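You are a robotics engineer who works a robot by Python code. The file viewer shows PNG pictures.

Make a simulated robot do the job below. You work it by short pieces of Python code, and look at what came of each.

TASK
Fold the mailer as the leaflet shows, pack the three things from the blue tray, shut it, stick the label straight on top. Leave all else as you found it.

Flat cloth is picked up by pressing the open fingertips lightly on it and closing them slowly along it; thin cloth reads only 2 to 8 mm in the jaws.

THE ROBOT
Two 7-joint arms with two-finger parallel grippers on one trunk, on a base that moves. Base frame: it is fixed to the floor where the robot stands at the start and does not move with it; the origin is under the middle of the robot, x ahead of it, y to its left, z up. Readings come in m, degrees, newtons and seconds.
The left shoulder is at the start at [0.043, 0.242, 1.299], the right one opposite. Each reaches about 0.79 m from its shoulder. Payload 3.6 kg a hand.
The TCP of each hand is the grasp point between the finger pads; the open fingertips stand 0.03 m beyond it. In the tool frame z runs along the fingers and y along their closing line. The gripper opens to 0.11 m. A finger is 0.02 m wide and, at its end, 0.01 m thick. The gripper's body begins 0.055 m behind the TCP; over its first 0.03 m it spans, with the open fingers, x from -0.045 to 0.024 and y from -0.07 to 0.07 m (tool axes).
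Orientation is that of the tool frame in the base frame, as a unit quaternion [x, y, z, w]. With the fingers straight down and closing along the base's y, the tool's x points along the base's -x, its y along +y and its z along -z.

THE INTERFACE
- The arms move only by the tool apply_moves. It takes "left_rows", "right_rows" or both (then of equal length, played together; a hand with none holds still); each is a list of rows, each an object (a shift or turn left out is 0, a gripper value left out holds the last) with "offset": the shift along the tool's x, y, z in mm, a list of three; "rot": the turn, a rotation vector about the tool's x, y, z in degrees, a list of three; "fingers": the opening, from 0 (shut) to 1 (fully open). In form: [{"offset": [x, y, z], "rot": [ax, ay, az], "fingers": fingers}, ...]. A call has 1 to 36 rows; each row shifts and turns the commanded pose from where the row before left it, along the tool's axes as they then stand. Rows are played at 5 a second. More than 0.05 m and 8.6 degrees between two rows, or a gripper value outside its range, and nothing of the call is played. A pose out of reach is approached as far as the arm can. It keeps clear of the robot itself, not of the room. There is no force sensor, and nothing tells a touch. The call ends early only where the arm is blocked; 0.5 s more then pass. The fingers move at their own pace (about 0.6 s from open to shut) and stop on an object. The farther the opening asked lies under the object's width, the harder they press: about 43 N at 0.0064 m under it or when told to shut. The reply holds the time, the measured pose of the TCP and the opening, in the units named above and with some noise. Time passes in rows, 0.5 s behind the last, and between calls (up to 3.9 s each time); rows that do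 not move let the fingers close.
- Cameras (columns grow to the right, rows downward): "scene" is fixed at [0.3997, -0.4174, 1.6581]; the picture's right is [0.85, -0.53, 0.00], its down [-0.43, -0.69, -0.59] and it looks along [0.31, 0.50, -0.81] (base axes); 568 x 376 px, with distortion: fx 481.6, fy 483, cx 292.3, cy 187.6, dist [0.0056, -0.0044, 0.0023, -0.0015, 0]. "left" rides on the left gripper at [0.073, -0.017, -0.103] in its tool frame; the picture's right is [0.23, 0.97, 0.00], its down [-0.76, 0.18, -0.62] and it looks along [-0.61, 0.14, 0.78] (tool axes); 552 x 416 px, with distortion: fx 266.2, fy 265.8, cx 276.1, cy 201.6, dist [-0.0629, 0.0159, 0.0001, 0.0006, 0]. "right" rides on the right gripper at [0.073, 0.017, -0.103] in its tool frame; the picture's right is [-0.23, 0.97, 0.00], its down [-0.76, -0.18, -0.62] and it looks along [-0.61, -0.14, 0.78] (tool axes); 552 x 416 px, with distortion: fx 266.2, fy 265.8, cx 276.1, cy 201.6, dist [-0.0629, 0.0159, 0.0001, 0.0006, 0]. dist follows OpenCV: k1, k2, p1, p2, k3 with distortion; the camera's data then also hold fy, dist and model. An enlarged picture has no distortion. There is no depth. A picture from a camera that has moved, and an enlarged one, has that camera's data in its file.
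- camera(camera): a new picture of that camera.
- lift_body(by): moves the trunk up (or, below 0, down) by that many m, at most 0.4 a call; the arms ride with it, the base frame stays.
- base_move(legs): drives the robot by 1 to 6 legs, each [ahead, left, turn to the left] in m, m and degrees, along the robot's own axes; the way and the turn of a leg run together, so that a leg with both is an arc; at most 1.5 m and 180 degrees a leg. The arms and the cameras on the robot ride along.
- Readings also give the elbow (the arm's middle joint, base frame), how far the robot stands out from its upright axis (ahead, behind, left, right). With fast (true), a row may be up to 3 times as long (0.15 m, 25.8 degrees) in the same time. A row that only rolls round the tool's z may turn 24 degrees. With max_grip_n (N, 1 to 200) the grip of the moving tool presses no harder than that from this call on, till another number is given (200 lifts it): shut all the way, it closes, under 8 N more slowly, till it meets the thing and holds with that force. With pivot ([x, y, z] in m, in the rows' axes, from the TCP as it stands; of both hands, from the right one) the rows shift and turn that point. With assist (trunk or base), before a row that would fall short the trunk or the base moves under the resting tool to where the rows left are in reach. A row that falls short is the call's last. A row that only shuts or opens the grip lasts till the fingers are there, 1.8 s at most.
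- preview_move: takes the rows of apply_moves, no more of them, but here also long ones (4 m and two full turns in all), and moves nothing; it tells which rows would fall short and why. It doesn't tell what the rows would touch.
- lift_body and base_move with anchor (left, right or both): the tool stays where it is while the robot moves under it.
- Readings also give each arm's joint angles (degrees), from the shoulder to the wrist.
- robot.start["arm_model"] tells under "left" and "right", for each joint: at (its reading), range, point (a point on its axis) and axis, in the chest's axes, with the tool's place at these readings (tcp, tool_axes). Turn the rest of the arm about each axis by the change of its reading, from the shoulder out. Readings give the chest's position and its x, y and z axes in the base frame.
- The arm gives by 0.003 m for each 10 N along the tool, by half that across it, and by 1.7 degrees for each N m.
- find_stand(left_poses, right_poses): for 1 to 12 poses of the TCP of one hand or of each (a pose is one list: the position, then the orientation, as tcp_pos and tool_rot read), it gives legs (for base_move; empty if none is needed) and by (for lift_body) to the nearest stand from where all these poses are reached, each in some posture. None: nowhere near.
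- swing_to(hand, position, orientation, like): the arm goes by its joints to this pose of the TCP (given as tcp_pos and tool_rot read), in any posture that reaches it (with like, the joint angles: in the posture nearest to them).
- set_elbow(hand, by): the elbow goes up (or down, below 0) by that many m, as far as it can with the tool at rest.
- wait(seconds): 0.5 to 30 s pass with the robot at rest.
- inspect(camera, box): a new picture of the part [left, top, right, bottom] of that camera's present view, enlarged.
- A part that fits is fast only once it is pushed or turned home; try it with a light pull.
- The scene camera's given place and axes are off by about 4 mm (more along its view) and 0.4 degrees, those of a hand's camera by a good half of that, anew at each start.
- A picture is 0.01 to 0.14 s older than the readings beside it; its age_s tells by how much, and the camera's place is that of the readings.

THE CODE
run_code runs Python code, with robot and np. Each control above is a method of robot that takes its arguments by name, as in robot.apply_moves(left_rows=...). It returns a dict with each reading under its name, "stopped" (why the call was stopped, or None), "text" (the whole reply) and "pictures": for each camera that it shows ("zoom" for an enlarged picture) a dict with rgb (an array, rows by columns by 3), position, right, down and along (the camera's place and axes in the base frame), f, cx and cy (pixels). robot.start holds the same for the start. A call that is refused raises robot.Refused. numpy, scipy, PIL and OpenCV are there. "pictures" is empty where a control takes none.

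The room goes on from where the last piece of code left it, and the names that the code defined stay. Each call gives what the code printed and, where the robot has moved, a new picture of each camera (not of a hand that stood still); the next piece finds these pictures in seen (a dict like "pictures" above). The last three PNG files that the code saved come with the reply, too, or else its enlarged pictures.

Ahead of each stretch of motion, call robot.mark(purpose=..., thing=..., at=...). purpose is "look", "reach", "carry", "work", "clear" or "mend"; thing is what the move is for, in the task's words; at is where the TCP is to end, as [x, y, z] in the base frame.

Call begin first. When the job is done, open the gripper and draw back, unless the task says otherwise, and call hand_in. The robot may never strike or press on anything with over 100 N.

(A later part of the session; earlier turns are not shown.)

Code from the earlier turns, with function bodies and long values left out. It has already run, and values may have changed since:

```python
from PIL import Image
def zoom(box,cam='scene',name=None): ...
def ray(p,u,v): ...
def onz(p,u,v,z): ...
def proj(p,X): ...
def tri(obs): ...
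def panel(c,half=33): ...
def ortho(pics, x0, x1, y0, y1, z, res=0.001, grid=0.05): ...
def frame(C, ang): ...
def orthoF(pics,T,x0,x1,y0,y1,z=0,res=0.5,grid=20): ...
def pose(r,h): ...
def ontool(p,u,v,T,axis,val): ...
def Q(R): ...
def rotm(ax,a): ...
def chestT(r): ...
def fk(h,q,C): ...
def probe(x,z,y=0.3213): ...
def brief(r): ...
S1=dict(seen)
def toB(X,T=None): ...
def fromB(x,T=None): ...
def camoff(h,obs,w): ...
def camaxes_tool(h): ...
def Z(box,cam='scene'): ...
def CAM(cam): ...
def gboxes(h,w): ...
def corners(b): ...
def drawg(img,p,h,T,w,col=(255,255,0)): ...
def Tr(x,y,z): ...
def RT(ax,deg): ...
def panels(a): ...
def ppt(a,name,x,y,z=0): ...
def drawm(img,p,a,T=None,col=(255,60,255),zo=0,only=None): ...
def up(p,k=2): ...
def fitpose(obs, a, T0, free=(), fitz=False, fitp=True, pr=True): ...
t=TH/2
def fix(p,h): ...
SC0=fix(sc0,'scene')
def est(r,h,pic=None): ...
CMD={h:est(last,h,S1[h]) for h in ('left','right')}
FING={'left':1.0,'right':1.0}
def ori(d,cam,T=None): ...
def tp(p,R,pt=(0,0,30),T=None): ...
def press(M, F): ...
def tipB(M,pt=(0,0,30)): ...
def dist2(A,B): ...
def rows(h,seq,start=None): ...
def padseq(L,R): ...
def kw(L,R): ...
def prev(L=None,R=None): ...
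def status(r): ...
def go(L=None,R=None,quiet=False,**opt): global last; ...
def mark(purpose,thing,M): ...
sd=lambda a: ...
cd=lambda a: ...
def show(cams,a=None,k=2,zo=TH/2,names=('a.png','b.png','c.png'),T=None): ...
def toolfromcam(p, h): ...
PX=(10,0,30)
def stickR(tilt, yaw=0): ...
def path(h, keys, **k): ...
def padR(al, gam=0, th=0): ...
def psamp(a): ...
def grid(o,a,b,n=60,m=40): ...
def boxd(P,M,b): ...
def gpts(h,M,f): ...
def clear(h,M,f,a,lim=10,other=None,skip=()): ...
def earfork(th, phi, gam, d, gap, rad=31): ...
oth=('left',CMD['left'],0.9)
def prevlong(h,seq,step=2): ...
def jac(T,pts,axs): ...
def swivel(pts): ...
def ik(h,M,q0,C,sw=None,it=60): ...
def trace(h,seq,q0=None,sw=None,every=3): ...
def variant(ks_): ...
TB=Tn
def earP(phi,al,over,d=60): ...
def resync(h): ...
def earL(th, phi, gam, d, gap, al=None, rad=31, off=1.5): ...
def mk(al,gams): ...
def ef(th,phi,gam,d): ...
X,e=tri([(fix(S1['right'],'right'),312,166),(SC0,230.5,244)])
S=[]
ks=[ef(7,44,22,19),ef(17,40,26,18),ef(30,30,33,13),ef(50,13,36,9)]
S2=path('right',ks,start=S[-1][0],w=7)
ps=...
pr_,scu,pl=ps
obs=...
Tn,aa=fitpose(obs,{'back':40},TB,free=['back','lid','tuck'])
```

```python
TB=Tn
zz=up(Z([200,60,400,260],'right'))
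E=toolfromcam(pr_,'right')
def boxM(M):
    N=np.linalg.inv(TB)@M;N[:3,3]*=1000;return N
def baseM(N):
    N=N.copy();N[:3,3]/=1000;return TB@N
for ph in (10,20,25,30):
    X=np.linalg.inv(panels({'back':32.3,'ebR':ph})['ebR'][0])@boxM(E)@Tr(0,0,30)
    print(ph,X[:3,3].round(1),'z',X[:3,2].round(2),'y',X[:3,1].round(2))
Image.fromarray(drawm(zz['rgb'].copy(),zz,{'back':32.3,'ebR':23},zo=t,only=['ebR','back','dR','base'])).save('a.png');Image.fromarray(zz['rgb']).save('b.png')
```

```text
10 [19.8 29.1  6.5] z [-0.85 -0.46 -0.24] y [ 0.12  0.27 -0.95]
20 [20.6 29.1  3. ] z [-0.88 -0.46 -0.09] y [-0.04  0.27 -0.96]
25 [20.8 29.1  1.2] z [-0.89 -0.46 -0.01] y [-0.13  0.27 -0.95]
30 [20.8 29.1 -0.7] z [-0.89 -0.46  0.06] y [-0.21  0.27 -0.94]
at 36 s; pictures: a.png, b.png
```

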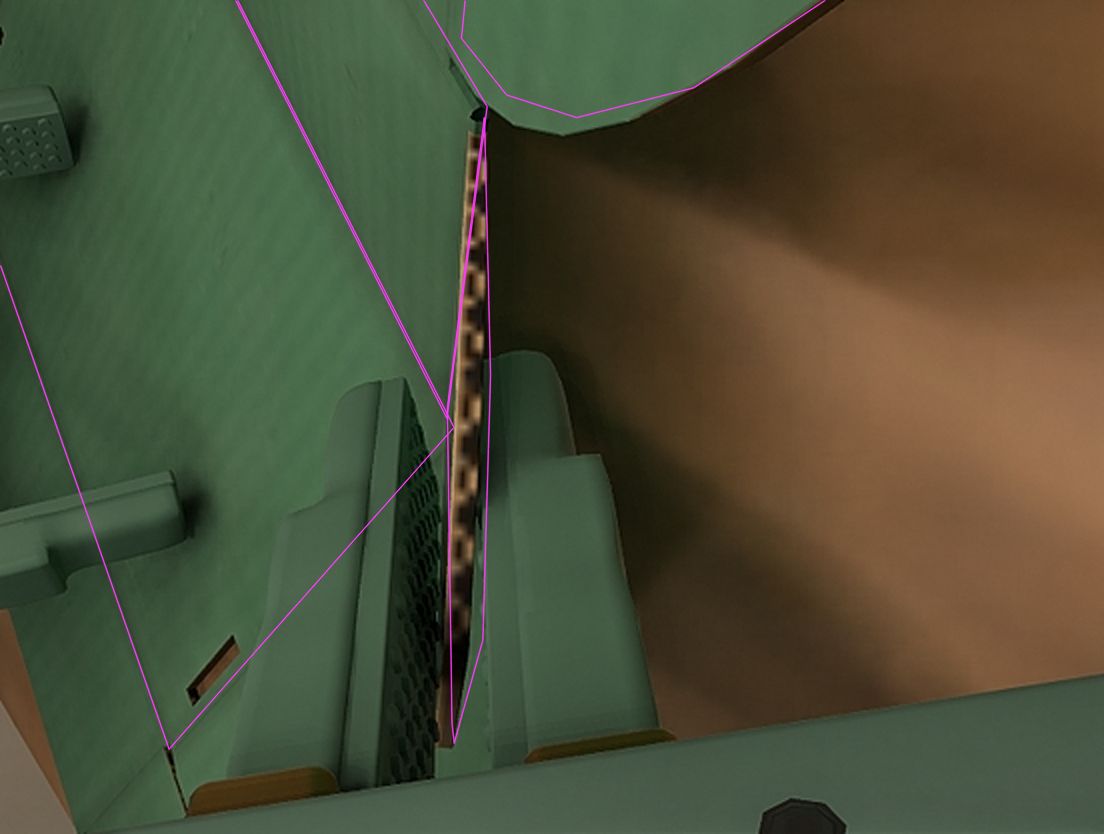

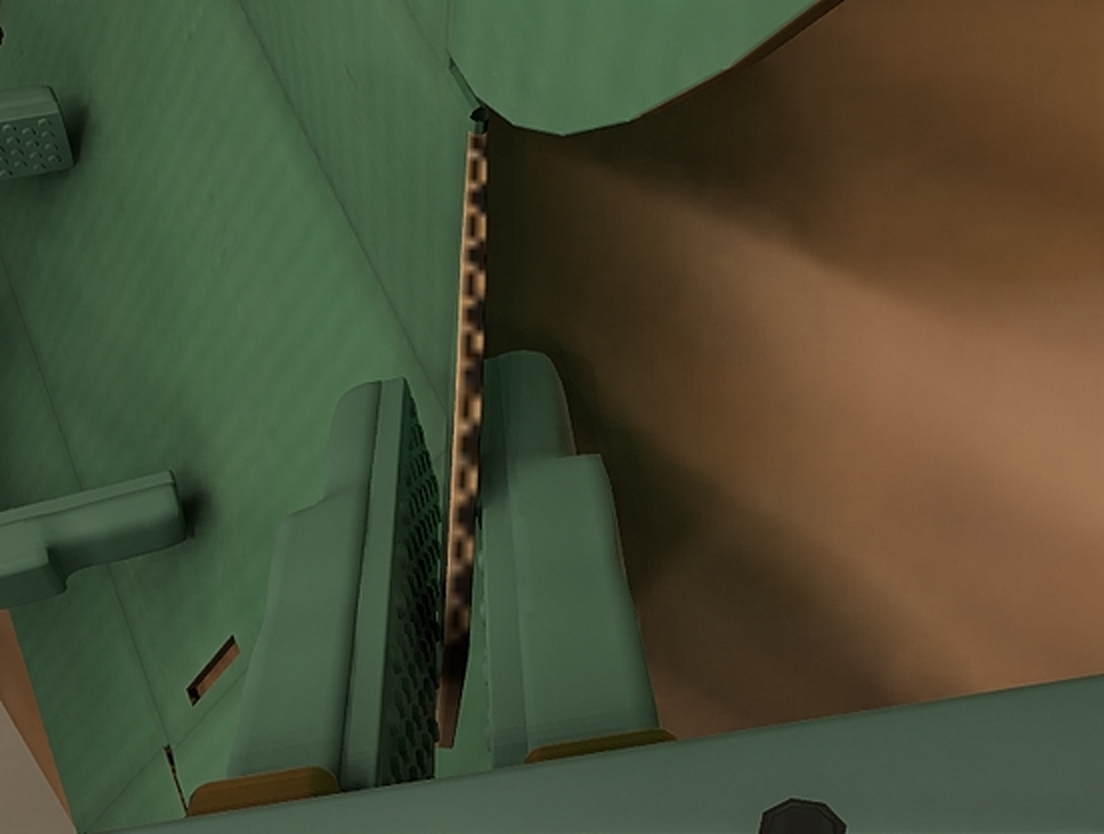

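```python
def earT(th,ph): return panels({'back':th,'ebR':ph})['ebR'][0]
XREL=np.linalg.inv(earT(32.3,25))@boxM(CMD['right']);XACT=np.linalg.inv(earT(32.3,25))@boxM(E)
print(XREL.round(2))
plan=[(45,18),(60,8),(75,-2),(90,-10),(105,-17),(118,-22)]
S=path('right',[(baseM(earT(*k)@XREL),None) for k in plan],w=7)
oth=('left',CMD['left'],0.9)
for k in plan:
    M=baseM(earT(*k)@XACT);a={'back':k[0],'ebR':k[1]}
    print(k,{x:y for x,y in clear('right',M,0.07,a,lim=15,other=oth).items() if not x.endswith(('ebR','back'))},clear('left',CMD['left'],0.9,a,lim=15,skip=('base','front')))
trace('right',S);prev(None,S)
```

```text
[[-0.44 -0.14 -0.89 50.74]
 [ 0.84  0.28 -0.46 39.87]
 [ 0.32 -0.95 -0.    4.42]
 [ 0.    0.    0.    1.  ]]
(45, 18) {'tip+|table': 13.4} {'tip+|table': -3.7, 'tip-|table': -3.7}
(60, 8) {} {'tip+|table': -3.7, 'tip-|table': -3.7}
(75, -2) {} {'tip+|table': -3.7, 'tip-|table': -3.7}
(90, -10) {} {'tip+|table': -3.7, 'tip-|table': -3.7}
(105, -17) {'tip-|oR': 14.5} {'tip+|table': -3.7, 'tip-|table': -3.7}
(118, -22) {'tip-|oR': 13.7} {'tip+|table': -3.7, 'tip-|table': -3.7, 'dark|lid': 14.1}
0 [  85.    7. -107.   87. -141.   21.   75.] sw -94 elb [ 0.6  -0.25  1.08]  
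3 [  80.    9. -104.   90. -159.   24.   71.] sw -89 elb [ 0.59 -0.26  1.06]  
6 [  79.    9. -105.   91. -171.   22.   65.] sw -89 elb [ 0.59 -0.26  1.05]  [5]
9 [  82.    9. -109.   91. -177.   19.   58.] sw -93 elb [ 0.59 -0.26  1.06]  [5]
12 [  87.    6. -114.   91. -181.   20.   52.] sw -101 elb [ 0.6  -0.25  1.09]  [5]
15 [  95.    1. -122.   93. -183.   25.   46.] sw -111 elb [ 0.61 -0.22  1.13]  [5]
16 [  99.   -2. -125.   93. -183.   28.   43.] sw -116 elb [ 0.61 -0.21  1.15]  [5]
right_rows 17 max step 3.0 7.0
every row is in reach
at 36 s; pictures: scene
```

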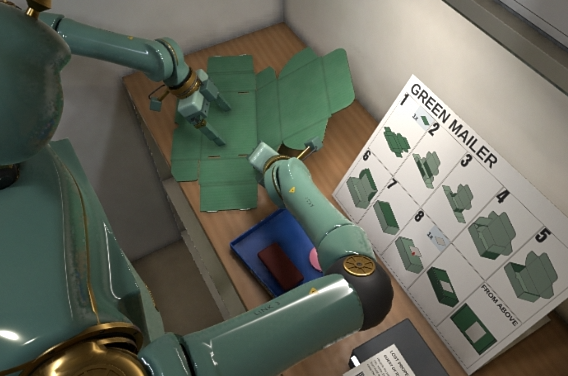

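```python
plan=[(45,17),(60,6),(75,-5)]
S=path('right',[(baseM(earT(*k)@XREL),None) for k in plan],w=7)
L=[(press(CMD['left'],[0,0,-12]),0.9)]
mark('work','mailer: fold up the back wall',S[-1][0])
r=go(L,[(CMD['right'],FING['right'])]+S)
A={'back':75,'ebR':-5}
ps=show(['right',up(Z([160,10,390,230]))])
```

```text
left tip [16.6 -5.9  6.6] aim [17.9 -4.4 -1.9] drot [ 0.4 -0.  -0.1] w 0.0982 elbow [0.358, 0.5438, 1.0996] q [38.4, 77.9, -50.3, 118.9, 82.1, -55.2, 20.2]
right tip [126.4  70.7  27.6] aim [129.4  68.7  26.8] drot [-0.1 -0.1 -0.2] w 0.0067 elbow [0.5805, -0.2703, 1.0351] q [75.4, 10.3, -100.0, 87.6, -152.1, 15.8, 31.5]
t 38.2 stopped None chest [0.2773, 0.0009, 1.1689] out [0.514, 0.295, 0.613, 0.332]
at 38 s; pictures: scene, right, a.png, b.png
```

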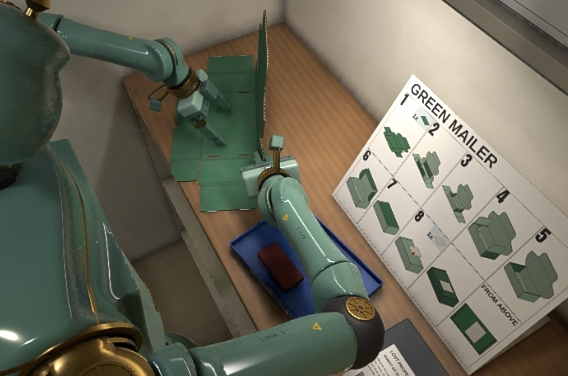

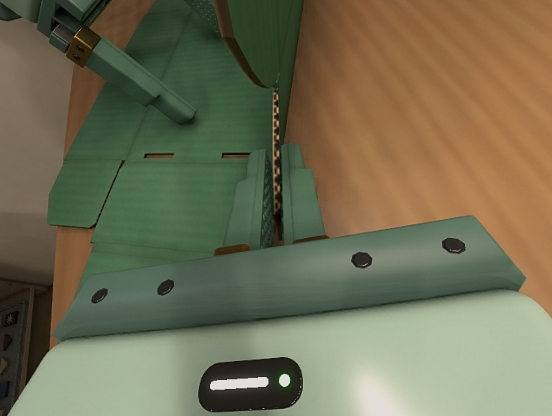

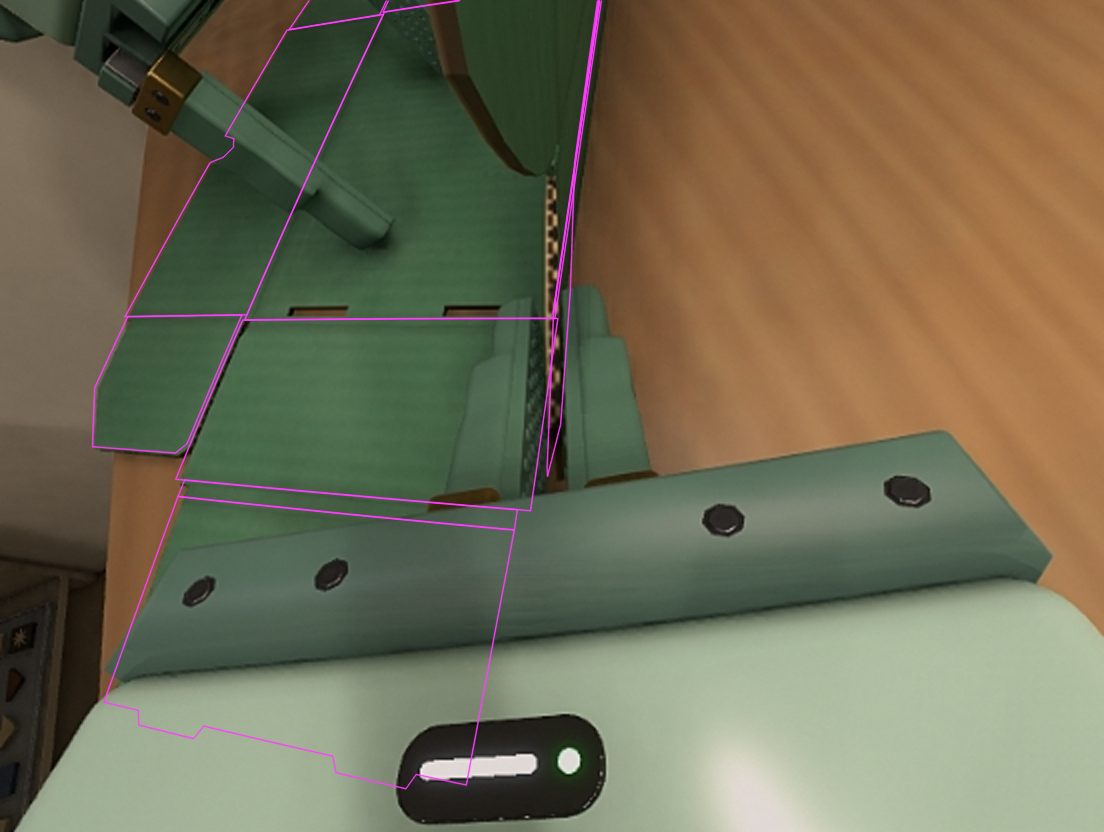

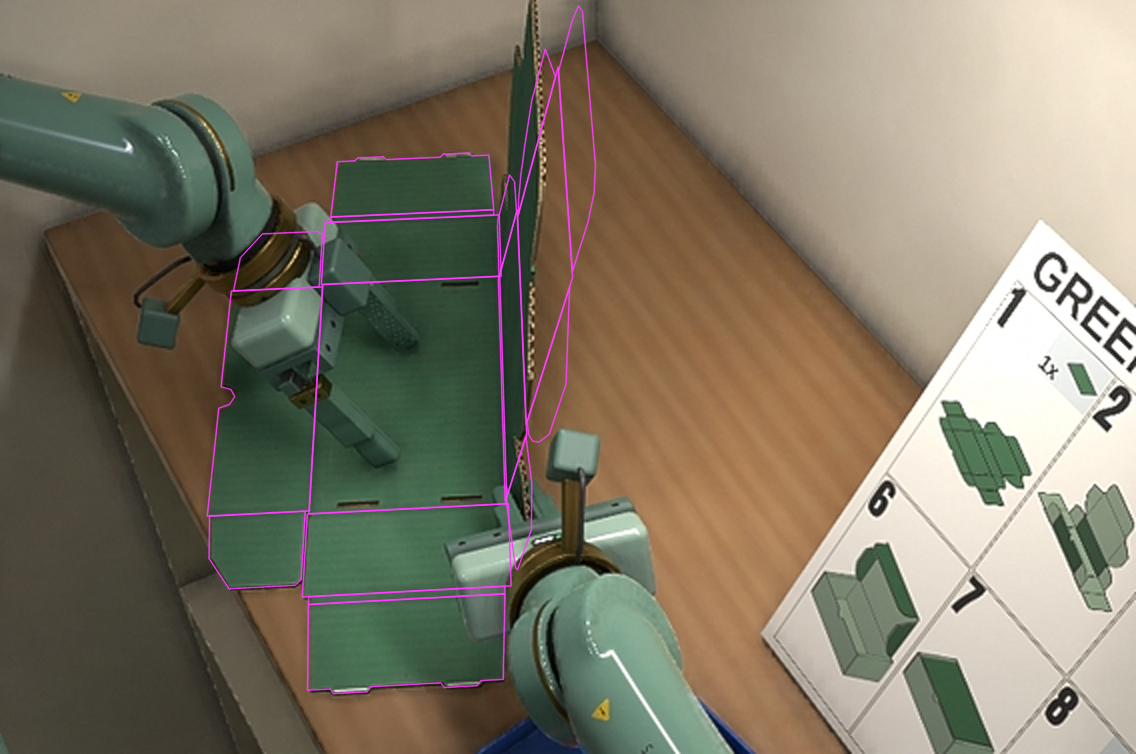

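```python
plan=[(90,-10),(104,-15)]
S=path('right',[(baseM(earT(*k)@XREL),None) for k in plan],w=7)
r=go(None,S)
A={'back':112,'ebR':-12}
sc=up(Z([130,10,360,230]));pr_=up(CAM('right'));ps=show([pr_,sc])
```

```text
left tip [16.9 -6.1  8.4] aim [17.9 -4.4 -1.9] drot [ 0.4  0.  -0. ] w 0.0982 elbow [0.358, 0.5438, 1.0996] q [38.3, 77.8, -50.3, 118.7, 82.0, -55.1, 20.1]
right tip [126.   60.9  30.3] aim [129.4  59.8  26.9] drot [-0.1 -0.3 -0.5] w 0.0072 elbow [0.5804, -0.2595, 1.0326] q [74.5, 8.4, -97.8, 91.3, -160.0, 30.6, 1.6]
t 39.7 stopped None chest [0.2758, 0.0001, 1.1731] out [0.503, 0.295, 0.612, 0.317]
at 40 s; pictures: scene, right, a.png, b.png
```

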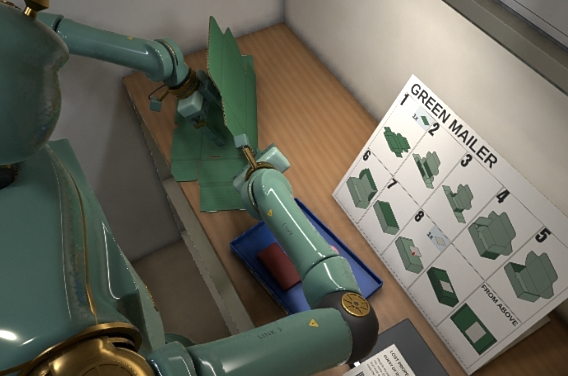

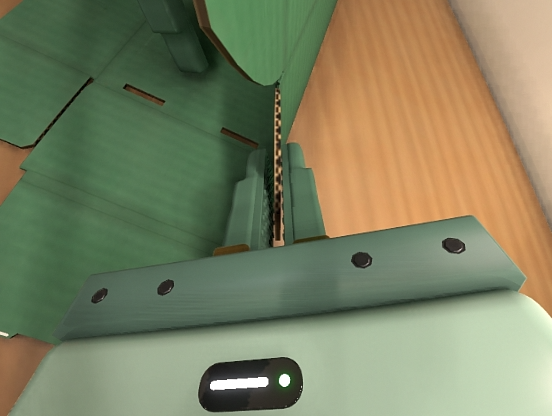

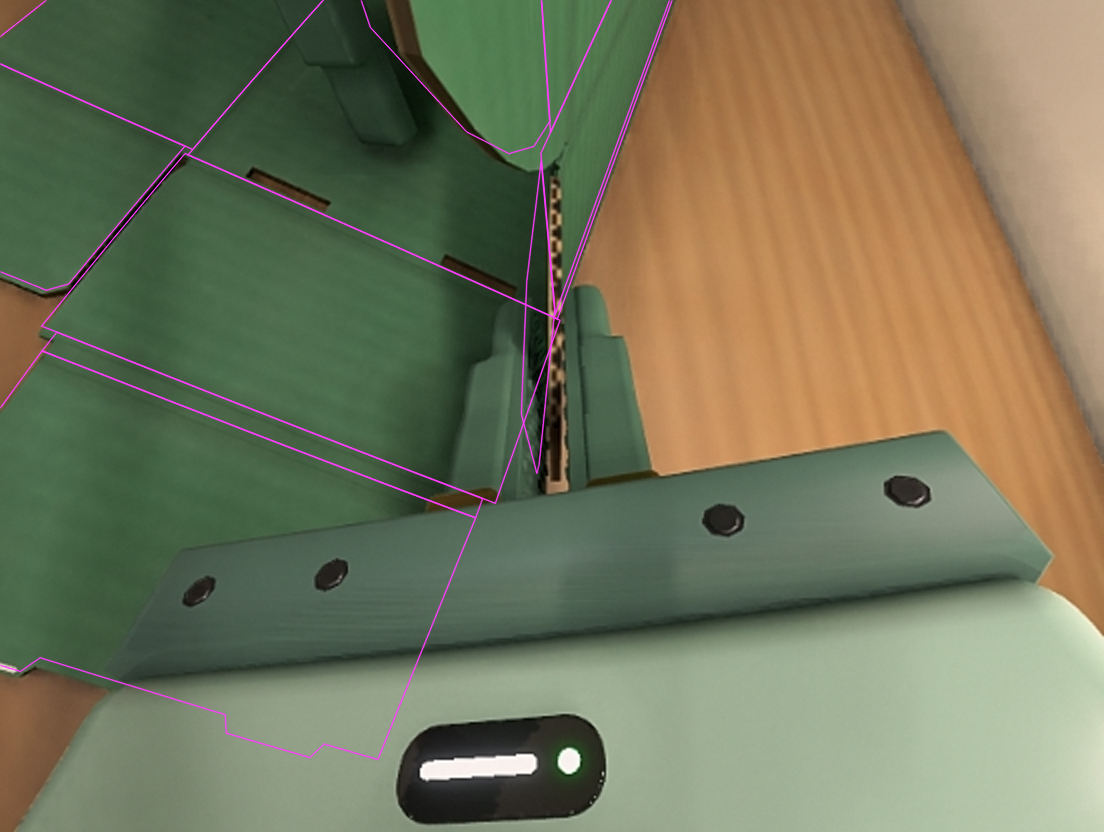

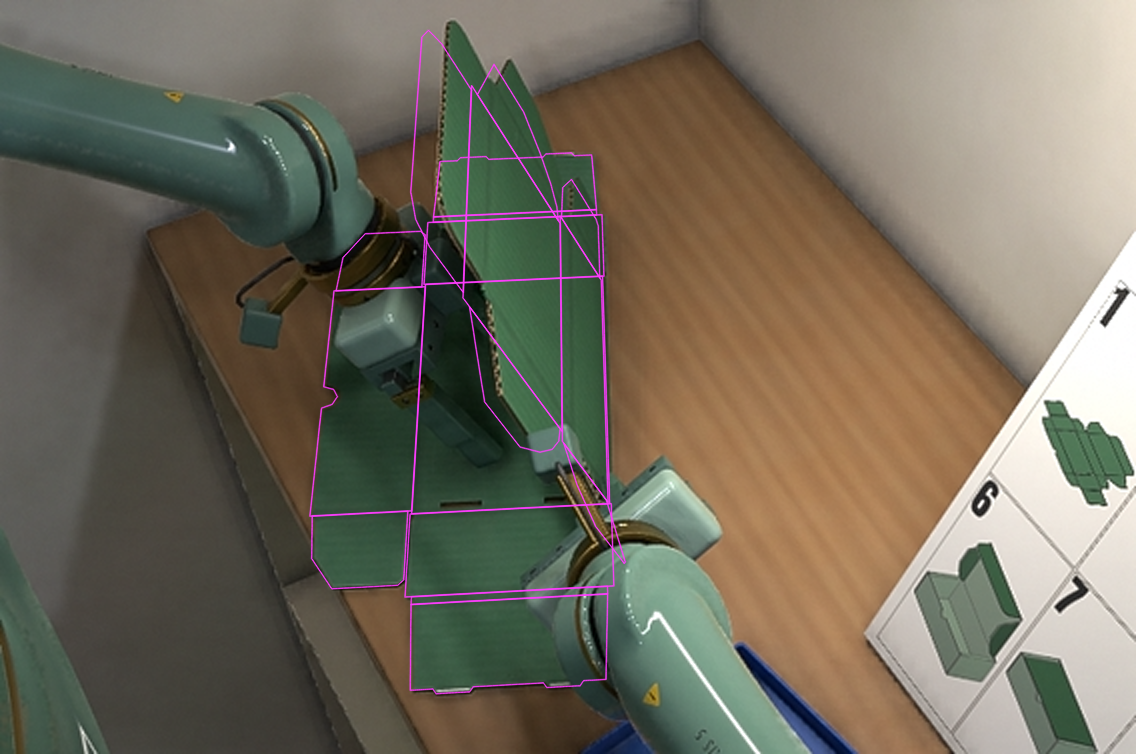

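```python
mark('clear','mailer: let the back wall go',CMD['right'])
r=go(None,[(CMD['right'],46/110)])
A={'back':88,'ebR':0}
sc=up(Z([130,0,360,230]));pr_=up(CAM('right'));ps=show([pr_,sc])
```

```text
left tip [16.9 -6.1  8.5] aim [17.9 -4.4 -1.9] drot [ 0.4  0.  -0. ] w 0.0982 elbow [0.358, 0.5438, 1.0996] q [38.3, 77.8, -50.3, 118.7, 82.0, -55.1, 20.1]
right tip [127.3  60.5  28.5] aim [129.4  59.8  26.9] drot [-0.1 -0.2 -0.1] w 0.0462 elbow [0.5753, -0.2612, 1.0331] q [74.4, 8.6, -97.9, 91.5, -159.9, 30.3, 1.4]
t 40.3 stopped None chest [0.2758, 0.0, 1.1731] out [0.503, 0.295, 0.612, 0.318]
at 40 s; pictures: scene, right, a.png, b.png
```

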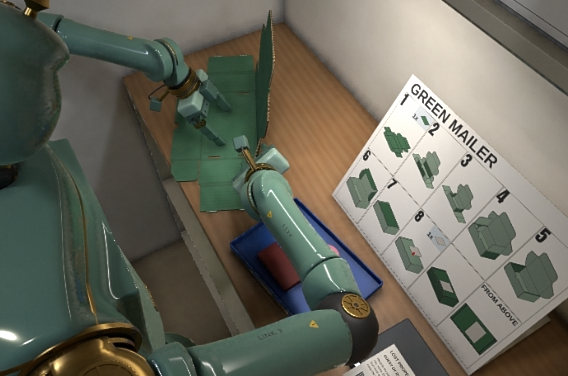

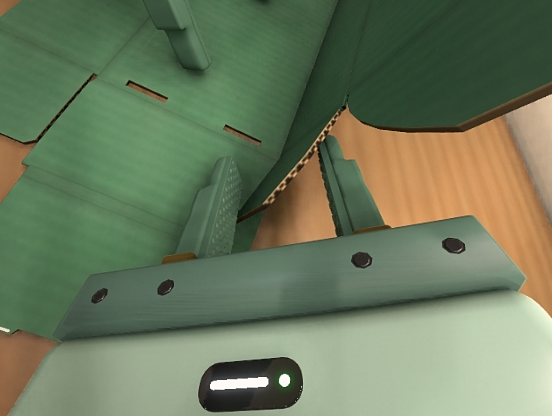

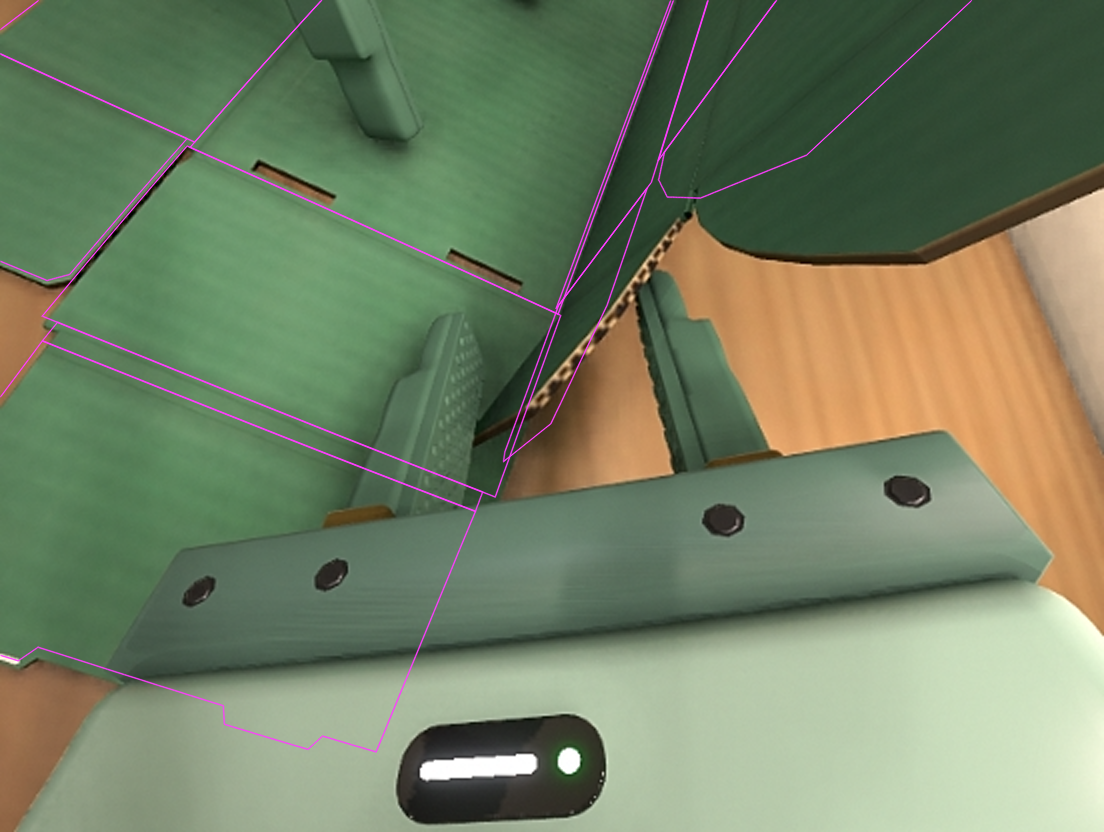

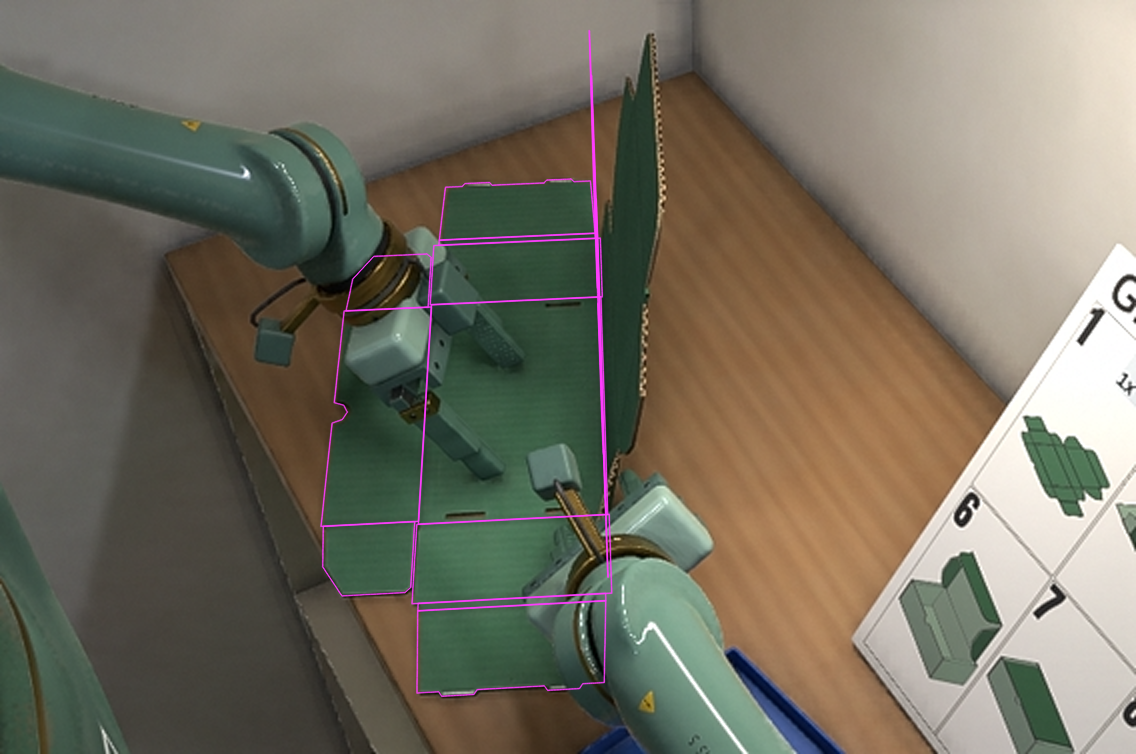

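```python
obs=[(pr_,695,197,'lid',97,0,t),(pr_,919,254,'dR',57,55,t),(pr_,476,433,'ebR',60,47,t),(pr_,527,402,'ebR',35,61.5,t),(sc,651,35,'tuck',-80,57,0),(sc,627,78,'dL',-57,97,0)]
_,aa=fitpose(obs,{'back':80,'ebR':10},TB,free=['back','lid','ebR'],fitp=False)
M0=CMD['right']
S=[(M0,34/110),(M0,22/110),(M0,13/110),(M0,6/110)]
S+=path('right',[(baseM(earT(115,-19)@XREL),6/110,2)],start=M0)
M1=S[-1][0]
S+=[(M1,6/110),(M1,14/110),(M1,24/110),(M1,36/110),(M1,52/110)]
prev(None,S)
a={'back':120,'ebR':-18};print(clear('left',CMD['left'],0.9,a,lim=20,skip=('base','front')),clear('right',M1,0.07,a,lim=12,other=('left',CMD['left'],0.9)))
```

```text
d [0. 0. 0. 0.] C [0.6944 0.3369 0.8303] ang -28.01 {'back': np.float64(83.3), 'lid': np.float64(-6.0), 'ebR': np.float64(13.2)} res [ -4.6  -6.4  -1.9  -3.1   8.5  -7.9  15.2 -23.5   1.3  -1.1  -0.5  -0.9]
right_rows 11 max step 2.4 5.9
every row is in reach
{'tip+|table': -6.9, 'fin+|table': 16.5, 'tip-|table': -6.9, 'fin-|table': 16.5, 'dark|lid': 10.6, 'wrist|lid': 17.5, 'wrist|tuck': 17.4} {'tip+|ebR': -1.2, 'fin+|ebR': -0.3, 'tip-|ebR': 0.8, 'tip-|oR': 9.8, 'fin-|ebR': 0.3}
at 40 s; pictures: scene
```

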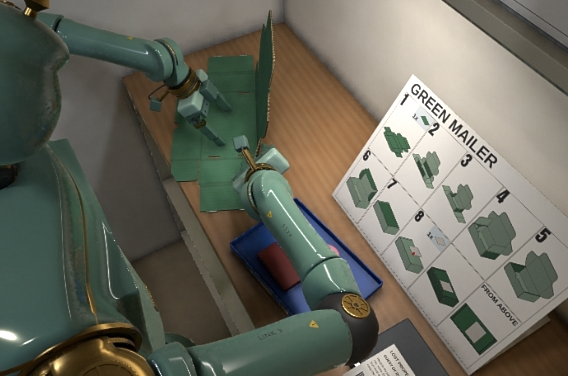

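```python
mark('work','mailer: set the back wall crease',M1)
r=go(None,S)
A={'back':89,'ebR':10}
sc=up(Z([130,0,360,230]));pr_=up(CAM('right'));ps=show([pr_,sc])
```

```text
left tip [16.6 -6.3  9.2] aim [17.9 -4.4 -1.9] drot [ 0.6 -0.  -0.1] w 0.0985 elbow [0.358, 0.5438, 1.0996] q [38.3, 77.8, -50.3, 118.7, 82.0, -54.9, 20.0]
right tip [126.   57.9  30.3] aim [129.2  56.5  26.3] drot [0.  0.2 0.1] w 0.0517 elbow [0.5857, -0.2502, 1.0477] q [77.9, 6.9, -101.2, 92.5, -164.1, 34.6, -3.7]
t 49.2 stopped None chest [0.2757, -0.0001, 1.1732] out [0.503, 0.295, 0.612, 0.311]
at 49 s; pictures: scene, right, a.png, b.png
```

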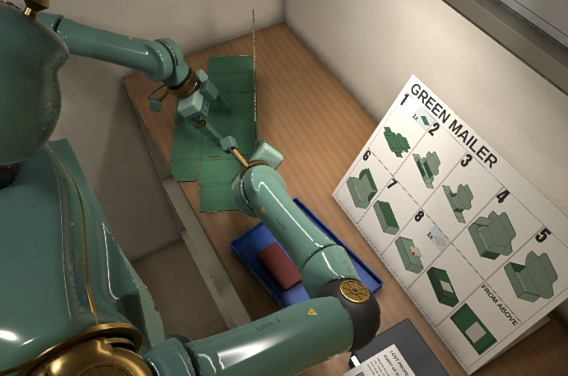

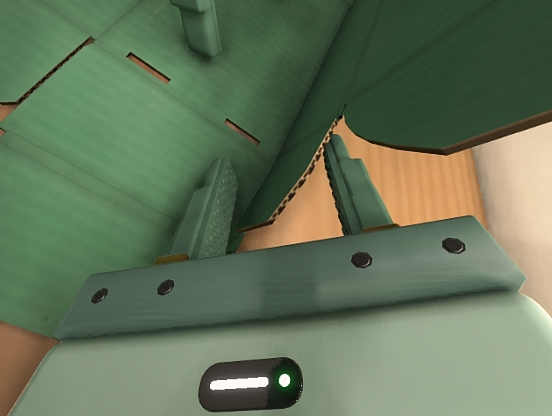

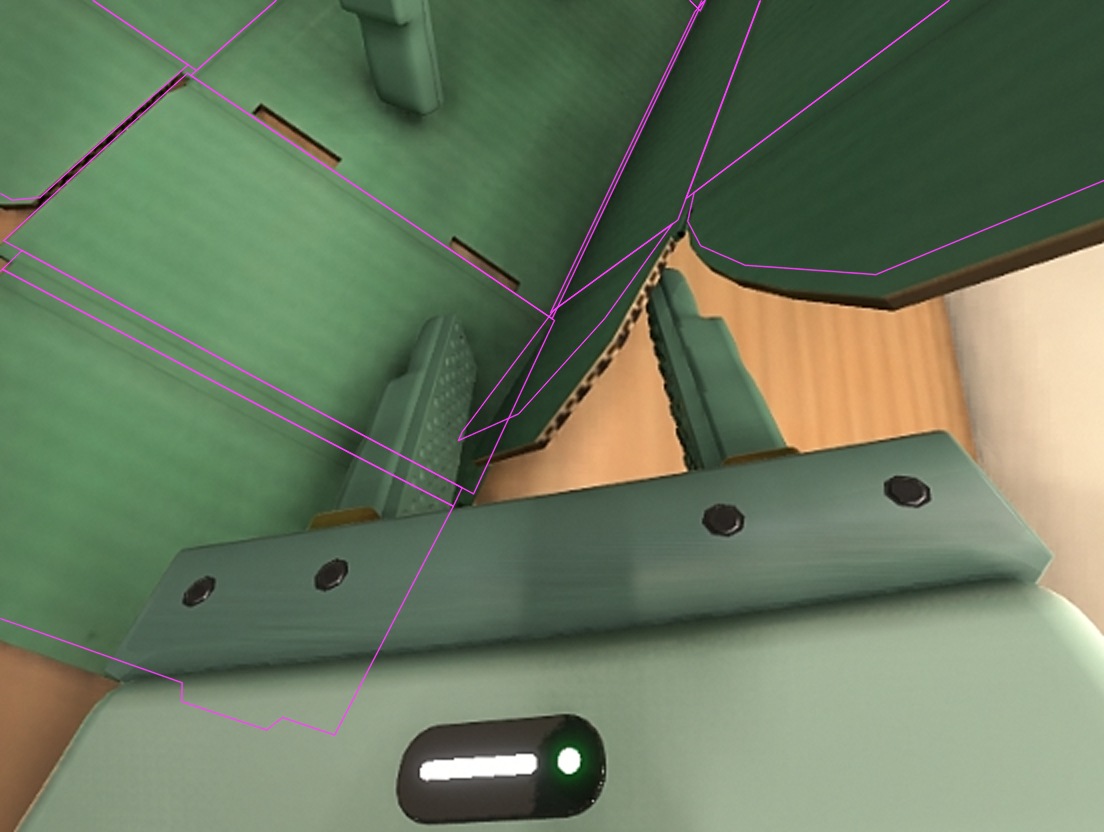

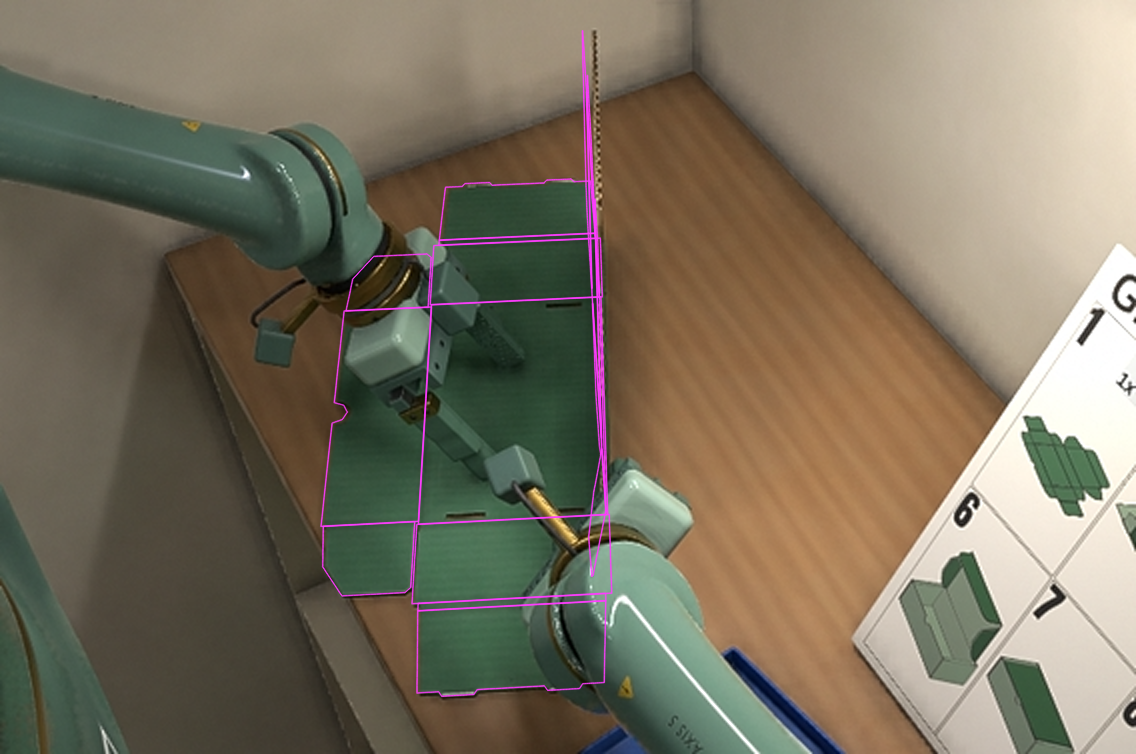

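```python
A={'back':87.5,'ebR':4}
TGT=frame([0.615,0.31,TB[2,3]],-20)
def xedge(y): return 0.511+0.033*y
for nm,p in (('front c',(-25,-129.5)),('side corner',(244.5,-58.5)),('side far',(244.5,58.5)),('base FR',(107,-64)),('left tip',(-247,-45)),('left tip',(-247,45))):
    X=fromB([*p,0],TGT);print(nm,X.round(3),'overhang',round((xedge(X[1])-X[0])*1000))
D=TGT@np.linalg.inv(TB)
ML0=press(CMD['left'],[0,0,17])
ML1=D@ML0
# stand the hand up a little on the way, about its tip edge
pt=tipB(ML0,PX);RL2=ori([0,sd(20),-cd(20)],[0,-1,0],TB)
RLn=ML0[:3,:3]@rotm([0,1,0],np.radians(10))
print((TB[:3,:3].T@RLn).round(2))
resync('right');MR0=CMD['right'].copy()
MR1=MR0.copy();MR1[:3,3]-=MR0[:3,2]*0.06
MR2=tp([215,5,75],ori([-sd(40),0,-cd(40)],[-1,0,0],TGT),T=TGT)
R=path('right',[(MR1,None,3),(MR2,0.0,9)])
L=path('left',[(ML0,None,3),(ML1,None,9)],smooth=False)
ee=lambda s:0.5-0.5*np.cos(np.pi*s)
L=L[:3]+[(tp(pt,ori([0,sd(30),-cd(30)],[0,-1,0],T_)@np.eye(3),PX,T=T_),0.9) for T_ in []]
ang0=np.degrees(np.arctan2(TB[1,1],TB[0,1]))
for i in range(1,10):
    s=ee(i/9);T_=frame(TB[:3,3]*(1-s)+TGT[:3,3]*s,ang0*(1-s)-20*s);L.append((T_@np.linalg.inv(TB)@ML0,0.9))
trace('left',L,every=4);trace('right',R,every=4);prev(L,R)
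```

```text
front c [0.502 0.378 0.83 ] overhang 22
side corner [0.476 0.1   0.83 ] overhang 38
side far [0.586 0.06  0.83 ] overhang -73
base FR [0.518 0.231 0.83 ] overhang 0
left tip [0.657 0.557 0.83 ] overhang -128
left tip [0.742 0.527 0.83 ] overhang -213
[[-0.11 -0.99  0.04]
 [-0.93  0.12  0.34]
 [-0.34  0.   -0.94]]
0 [ 38.  76. -51. 117.  81. -55.  20.] sw 92 elb [0.36 0.54 1.1 ]  
4 [ 37.  78. -51. 120.  79. -55.  24.] sw 93 elb [0.35 0.54 1.1 ]  
8 [ 31.  83. -52. 132.  63. -53.  44.] sw 99 elb [0.33 0.55 1.12]  
11 [ 29.  85. -53. 137.  56. -54.  53.] sw 101 elb [0.33 0.55 1.13]  
0 [  79.   11. -101.   98. -165.   36.   -4.] sw -85 elb [ 0.59 -0.27  1.06]  [5]
4 [  81.   18.  -99.  113. -164.   49.    1.] sw -84 elb [ 0.58 -0.31  1.07]  [5]
8 [  80.   19.  -95.  123. -162.   66.   13.] sw -80 elb [ 0.58 -0.32  1.07]  
11 [  78.   17.  -93.  129. -162.   79.   24.] sw -76 elb [ 0.58 -0.3   1.06]  
left_rows 12 max step 14.6 1.4
right_rows 12 max step 23.4 5.3
every row is in reach
at 49 s; pictures: scene
```

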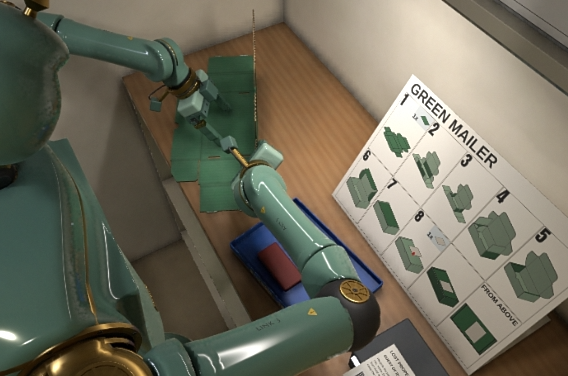

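```python
TBs=TB.copy();ok=True
for i,((Ml,_),(Mr,f)) in enumerate(zip(L,R)):
    TB=Ml@np.linalg.inv(ML0)@TBs
    c=clear('right',Mr,f,A,lim=8,other=('left',Ml,0.9));print(i,c)
    if i>=2 and any(v<3 for v in c.values()):ok=False
TB=TBs
if ok:
    mark('carry','mailer: slide it to overhang the table edge',L[-1][0])
    r=go(L,R)
    TB=TGT.copy()
    sc=up(Z([110,20,340,250]));ps=show(['right',sc,'left'])
```

```text
0 {'tip+|ebR': 6.0}
1 {}
2 {}
3 {}
4 {}
5 {}
6 {}
7 {}
8 {}
9 {}
10 {}
11 {}
left tip [ 80.  -60.1   7.6] aim [ 79.4 -60.4   2.6] drot [ 0.4  0.1 -0. ] w 0.0989 elbow [0.3295, 0.5509, 1.1287] q [28.9, 85.8, -52.4, 138.1, 56.7, -54.1, 53.1]
right tip [273.6 -24.8  72.5] aim [273.3 -22.5  75. ] drot [-0.3 -0.5  0.2] w 0.0002 elbow [0.5739, -0.3001, 1.0293] q [73.1, 16.4, -89.2, 129.4, -163.7, 83.1, 18.8]
t 53.0 stopped None chest [0.277, 0.0004, 1.1706] out [0.428, 0.295, 0.619, 0.364]
at 53 s; pictures: scene, right, left, a.png, b.png, c.png
```

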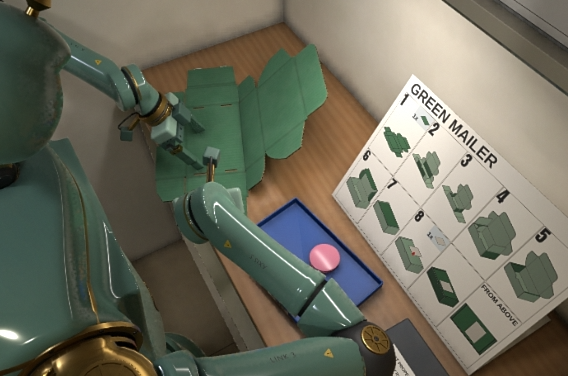

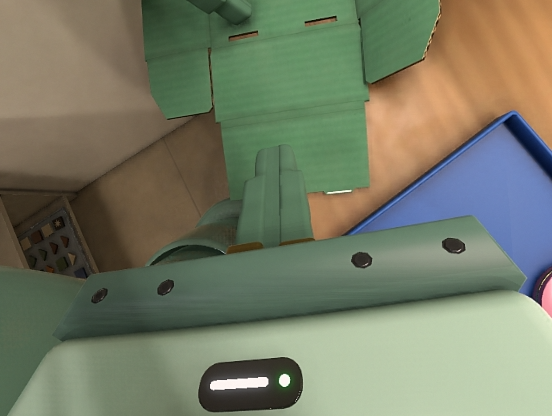

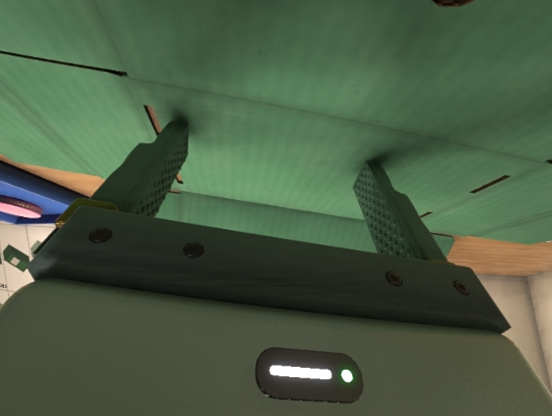

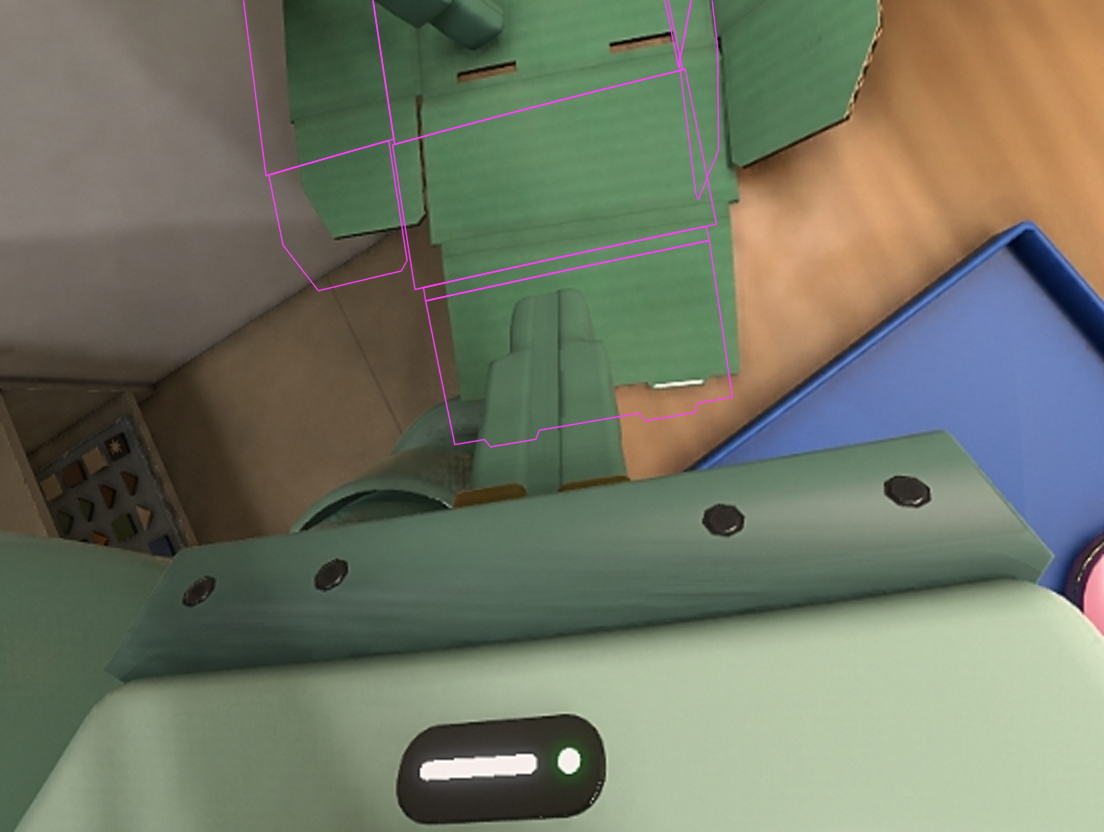

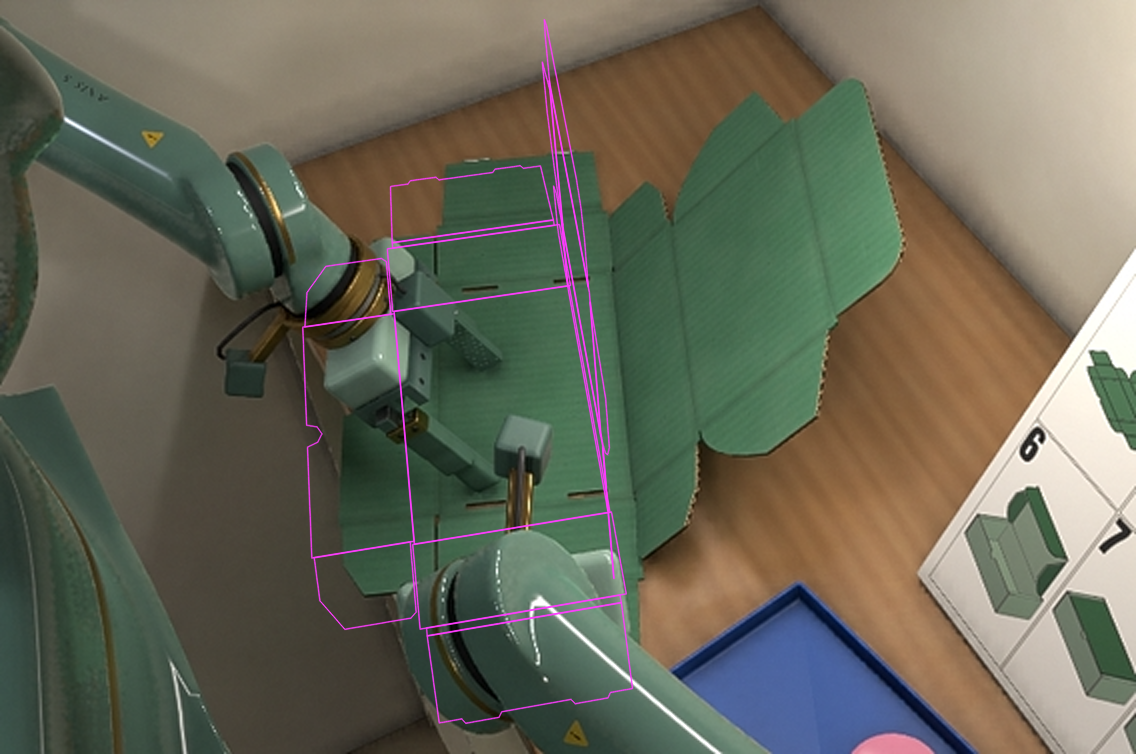

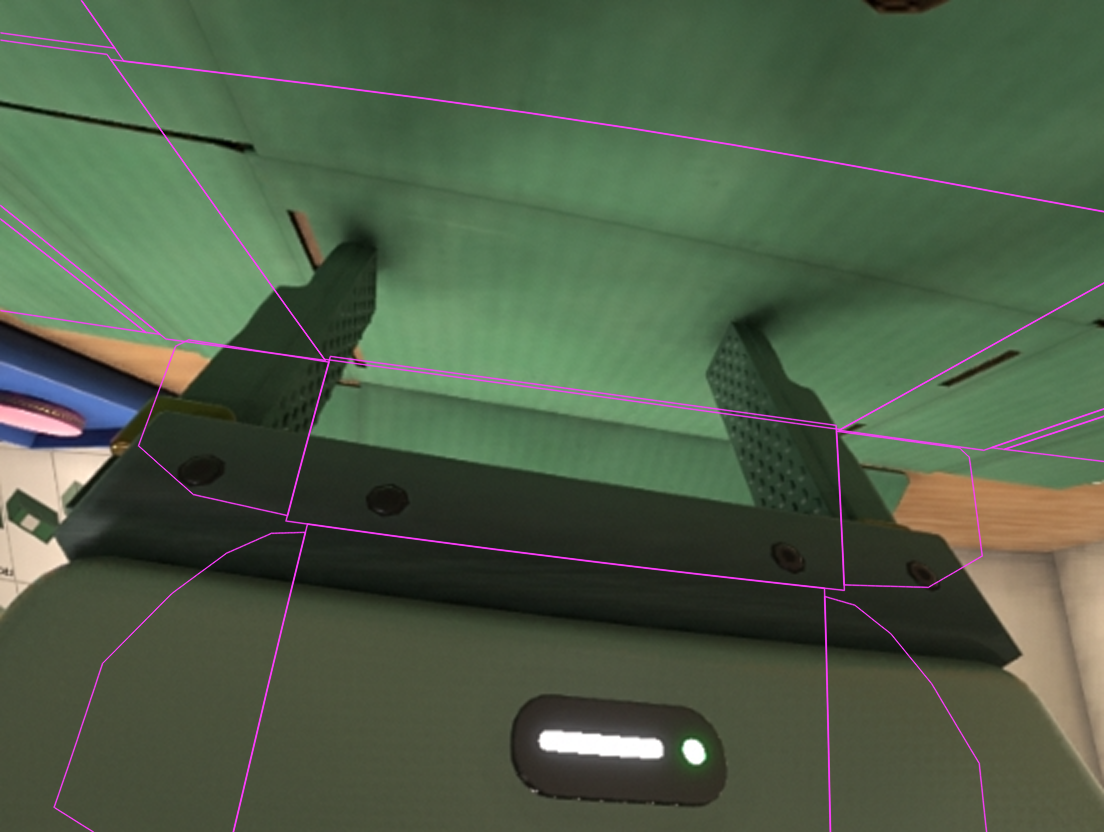

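```python
pr_,sc,pl=ps
za=up(Z([190,30,340,130]));zb=up(Z([190,110,340,210]))
Image.fromarray(za['rgb']).save('a.png');Image.fromarray(zb['rgb']).save('b.png');Image.fromarray(up(Z([300,0,480,135],'right'))['rgb']).save('c.png')
```

```text
at 53 s; pictures: a.png, b.png, c.png
```

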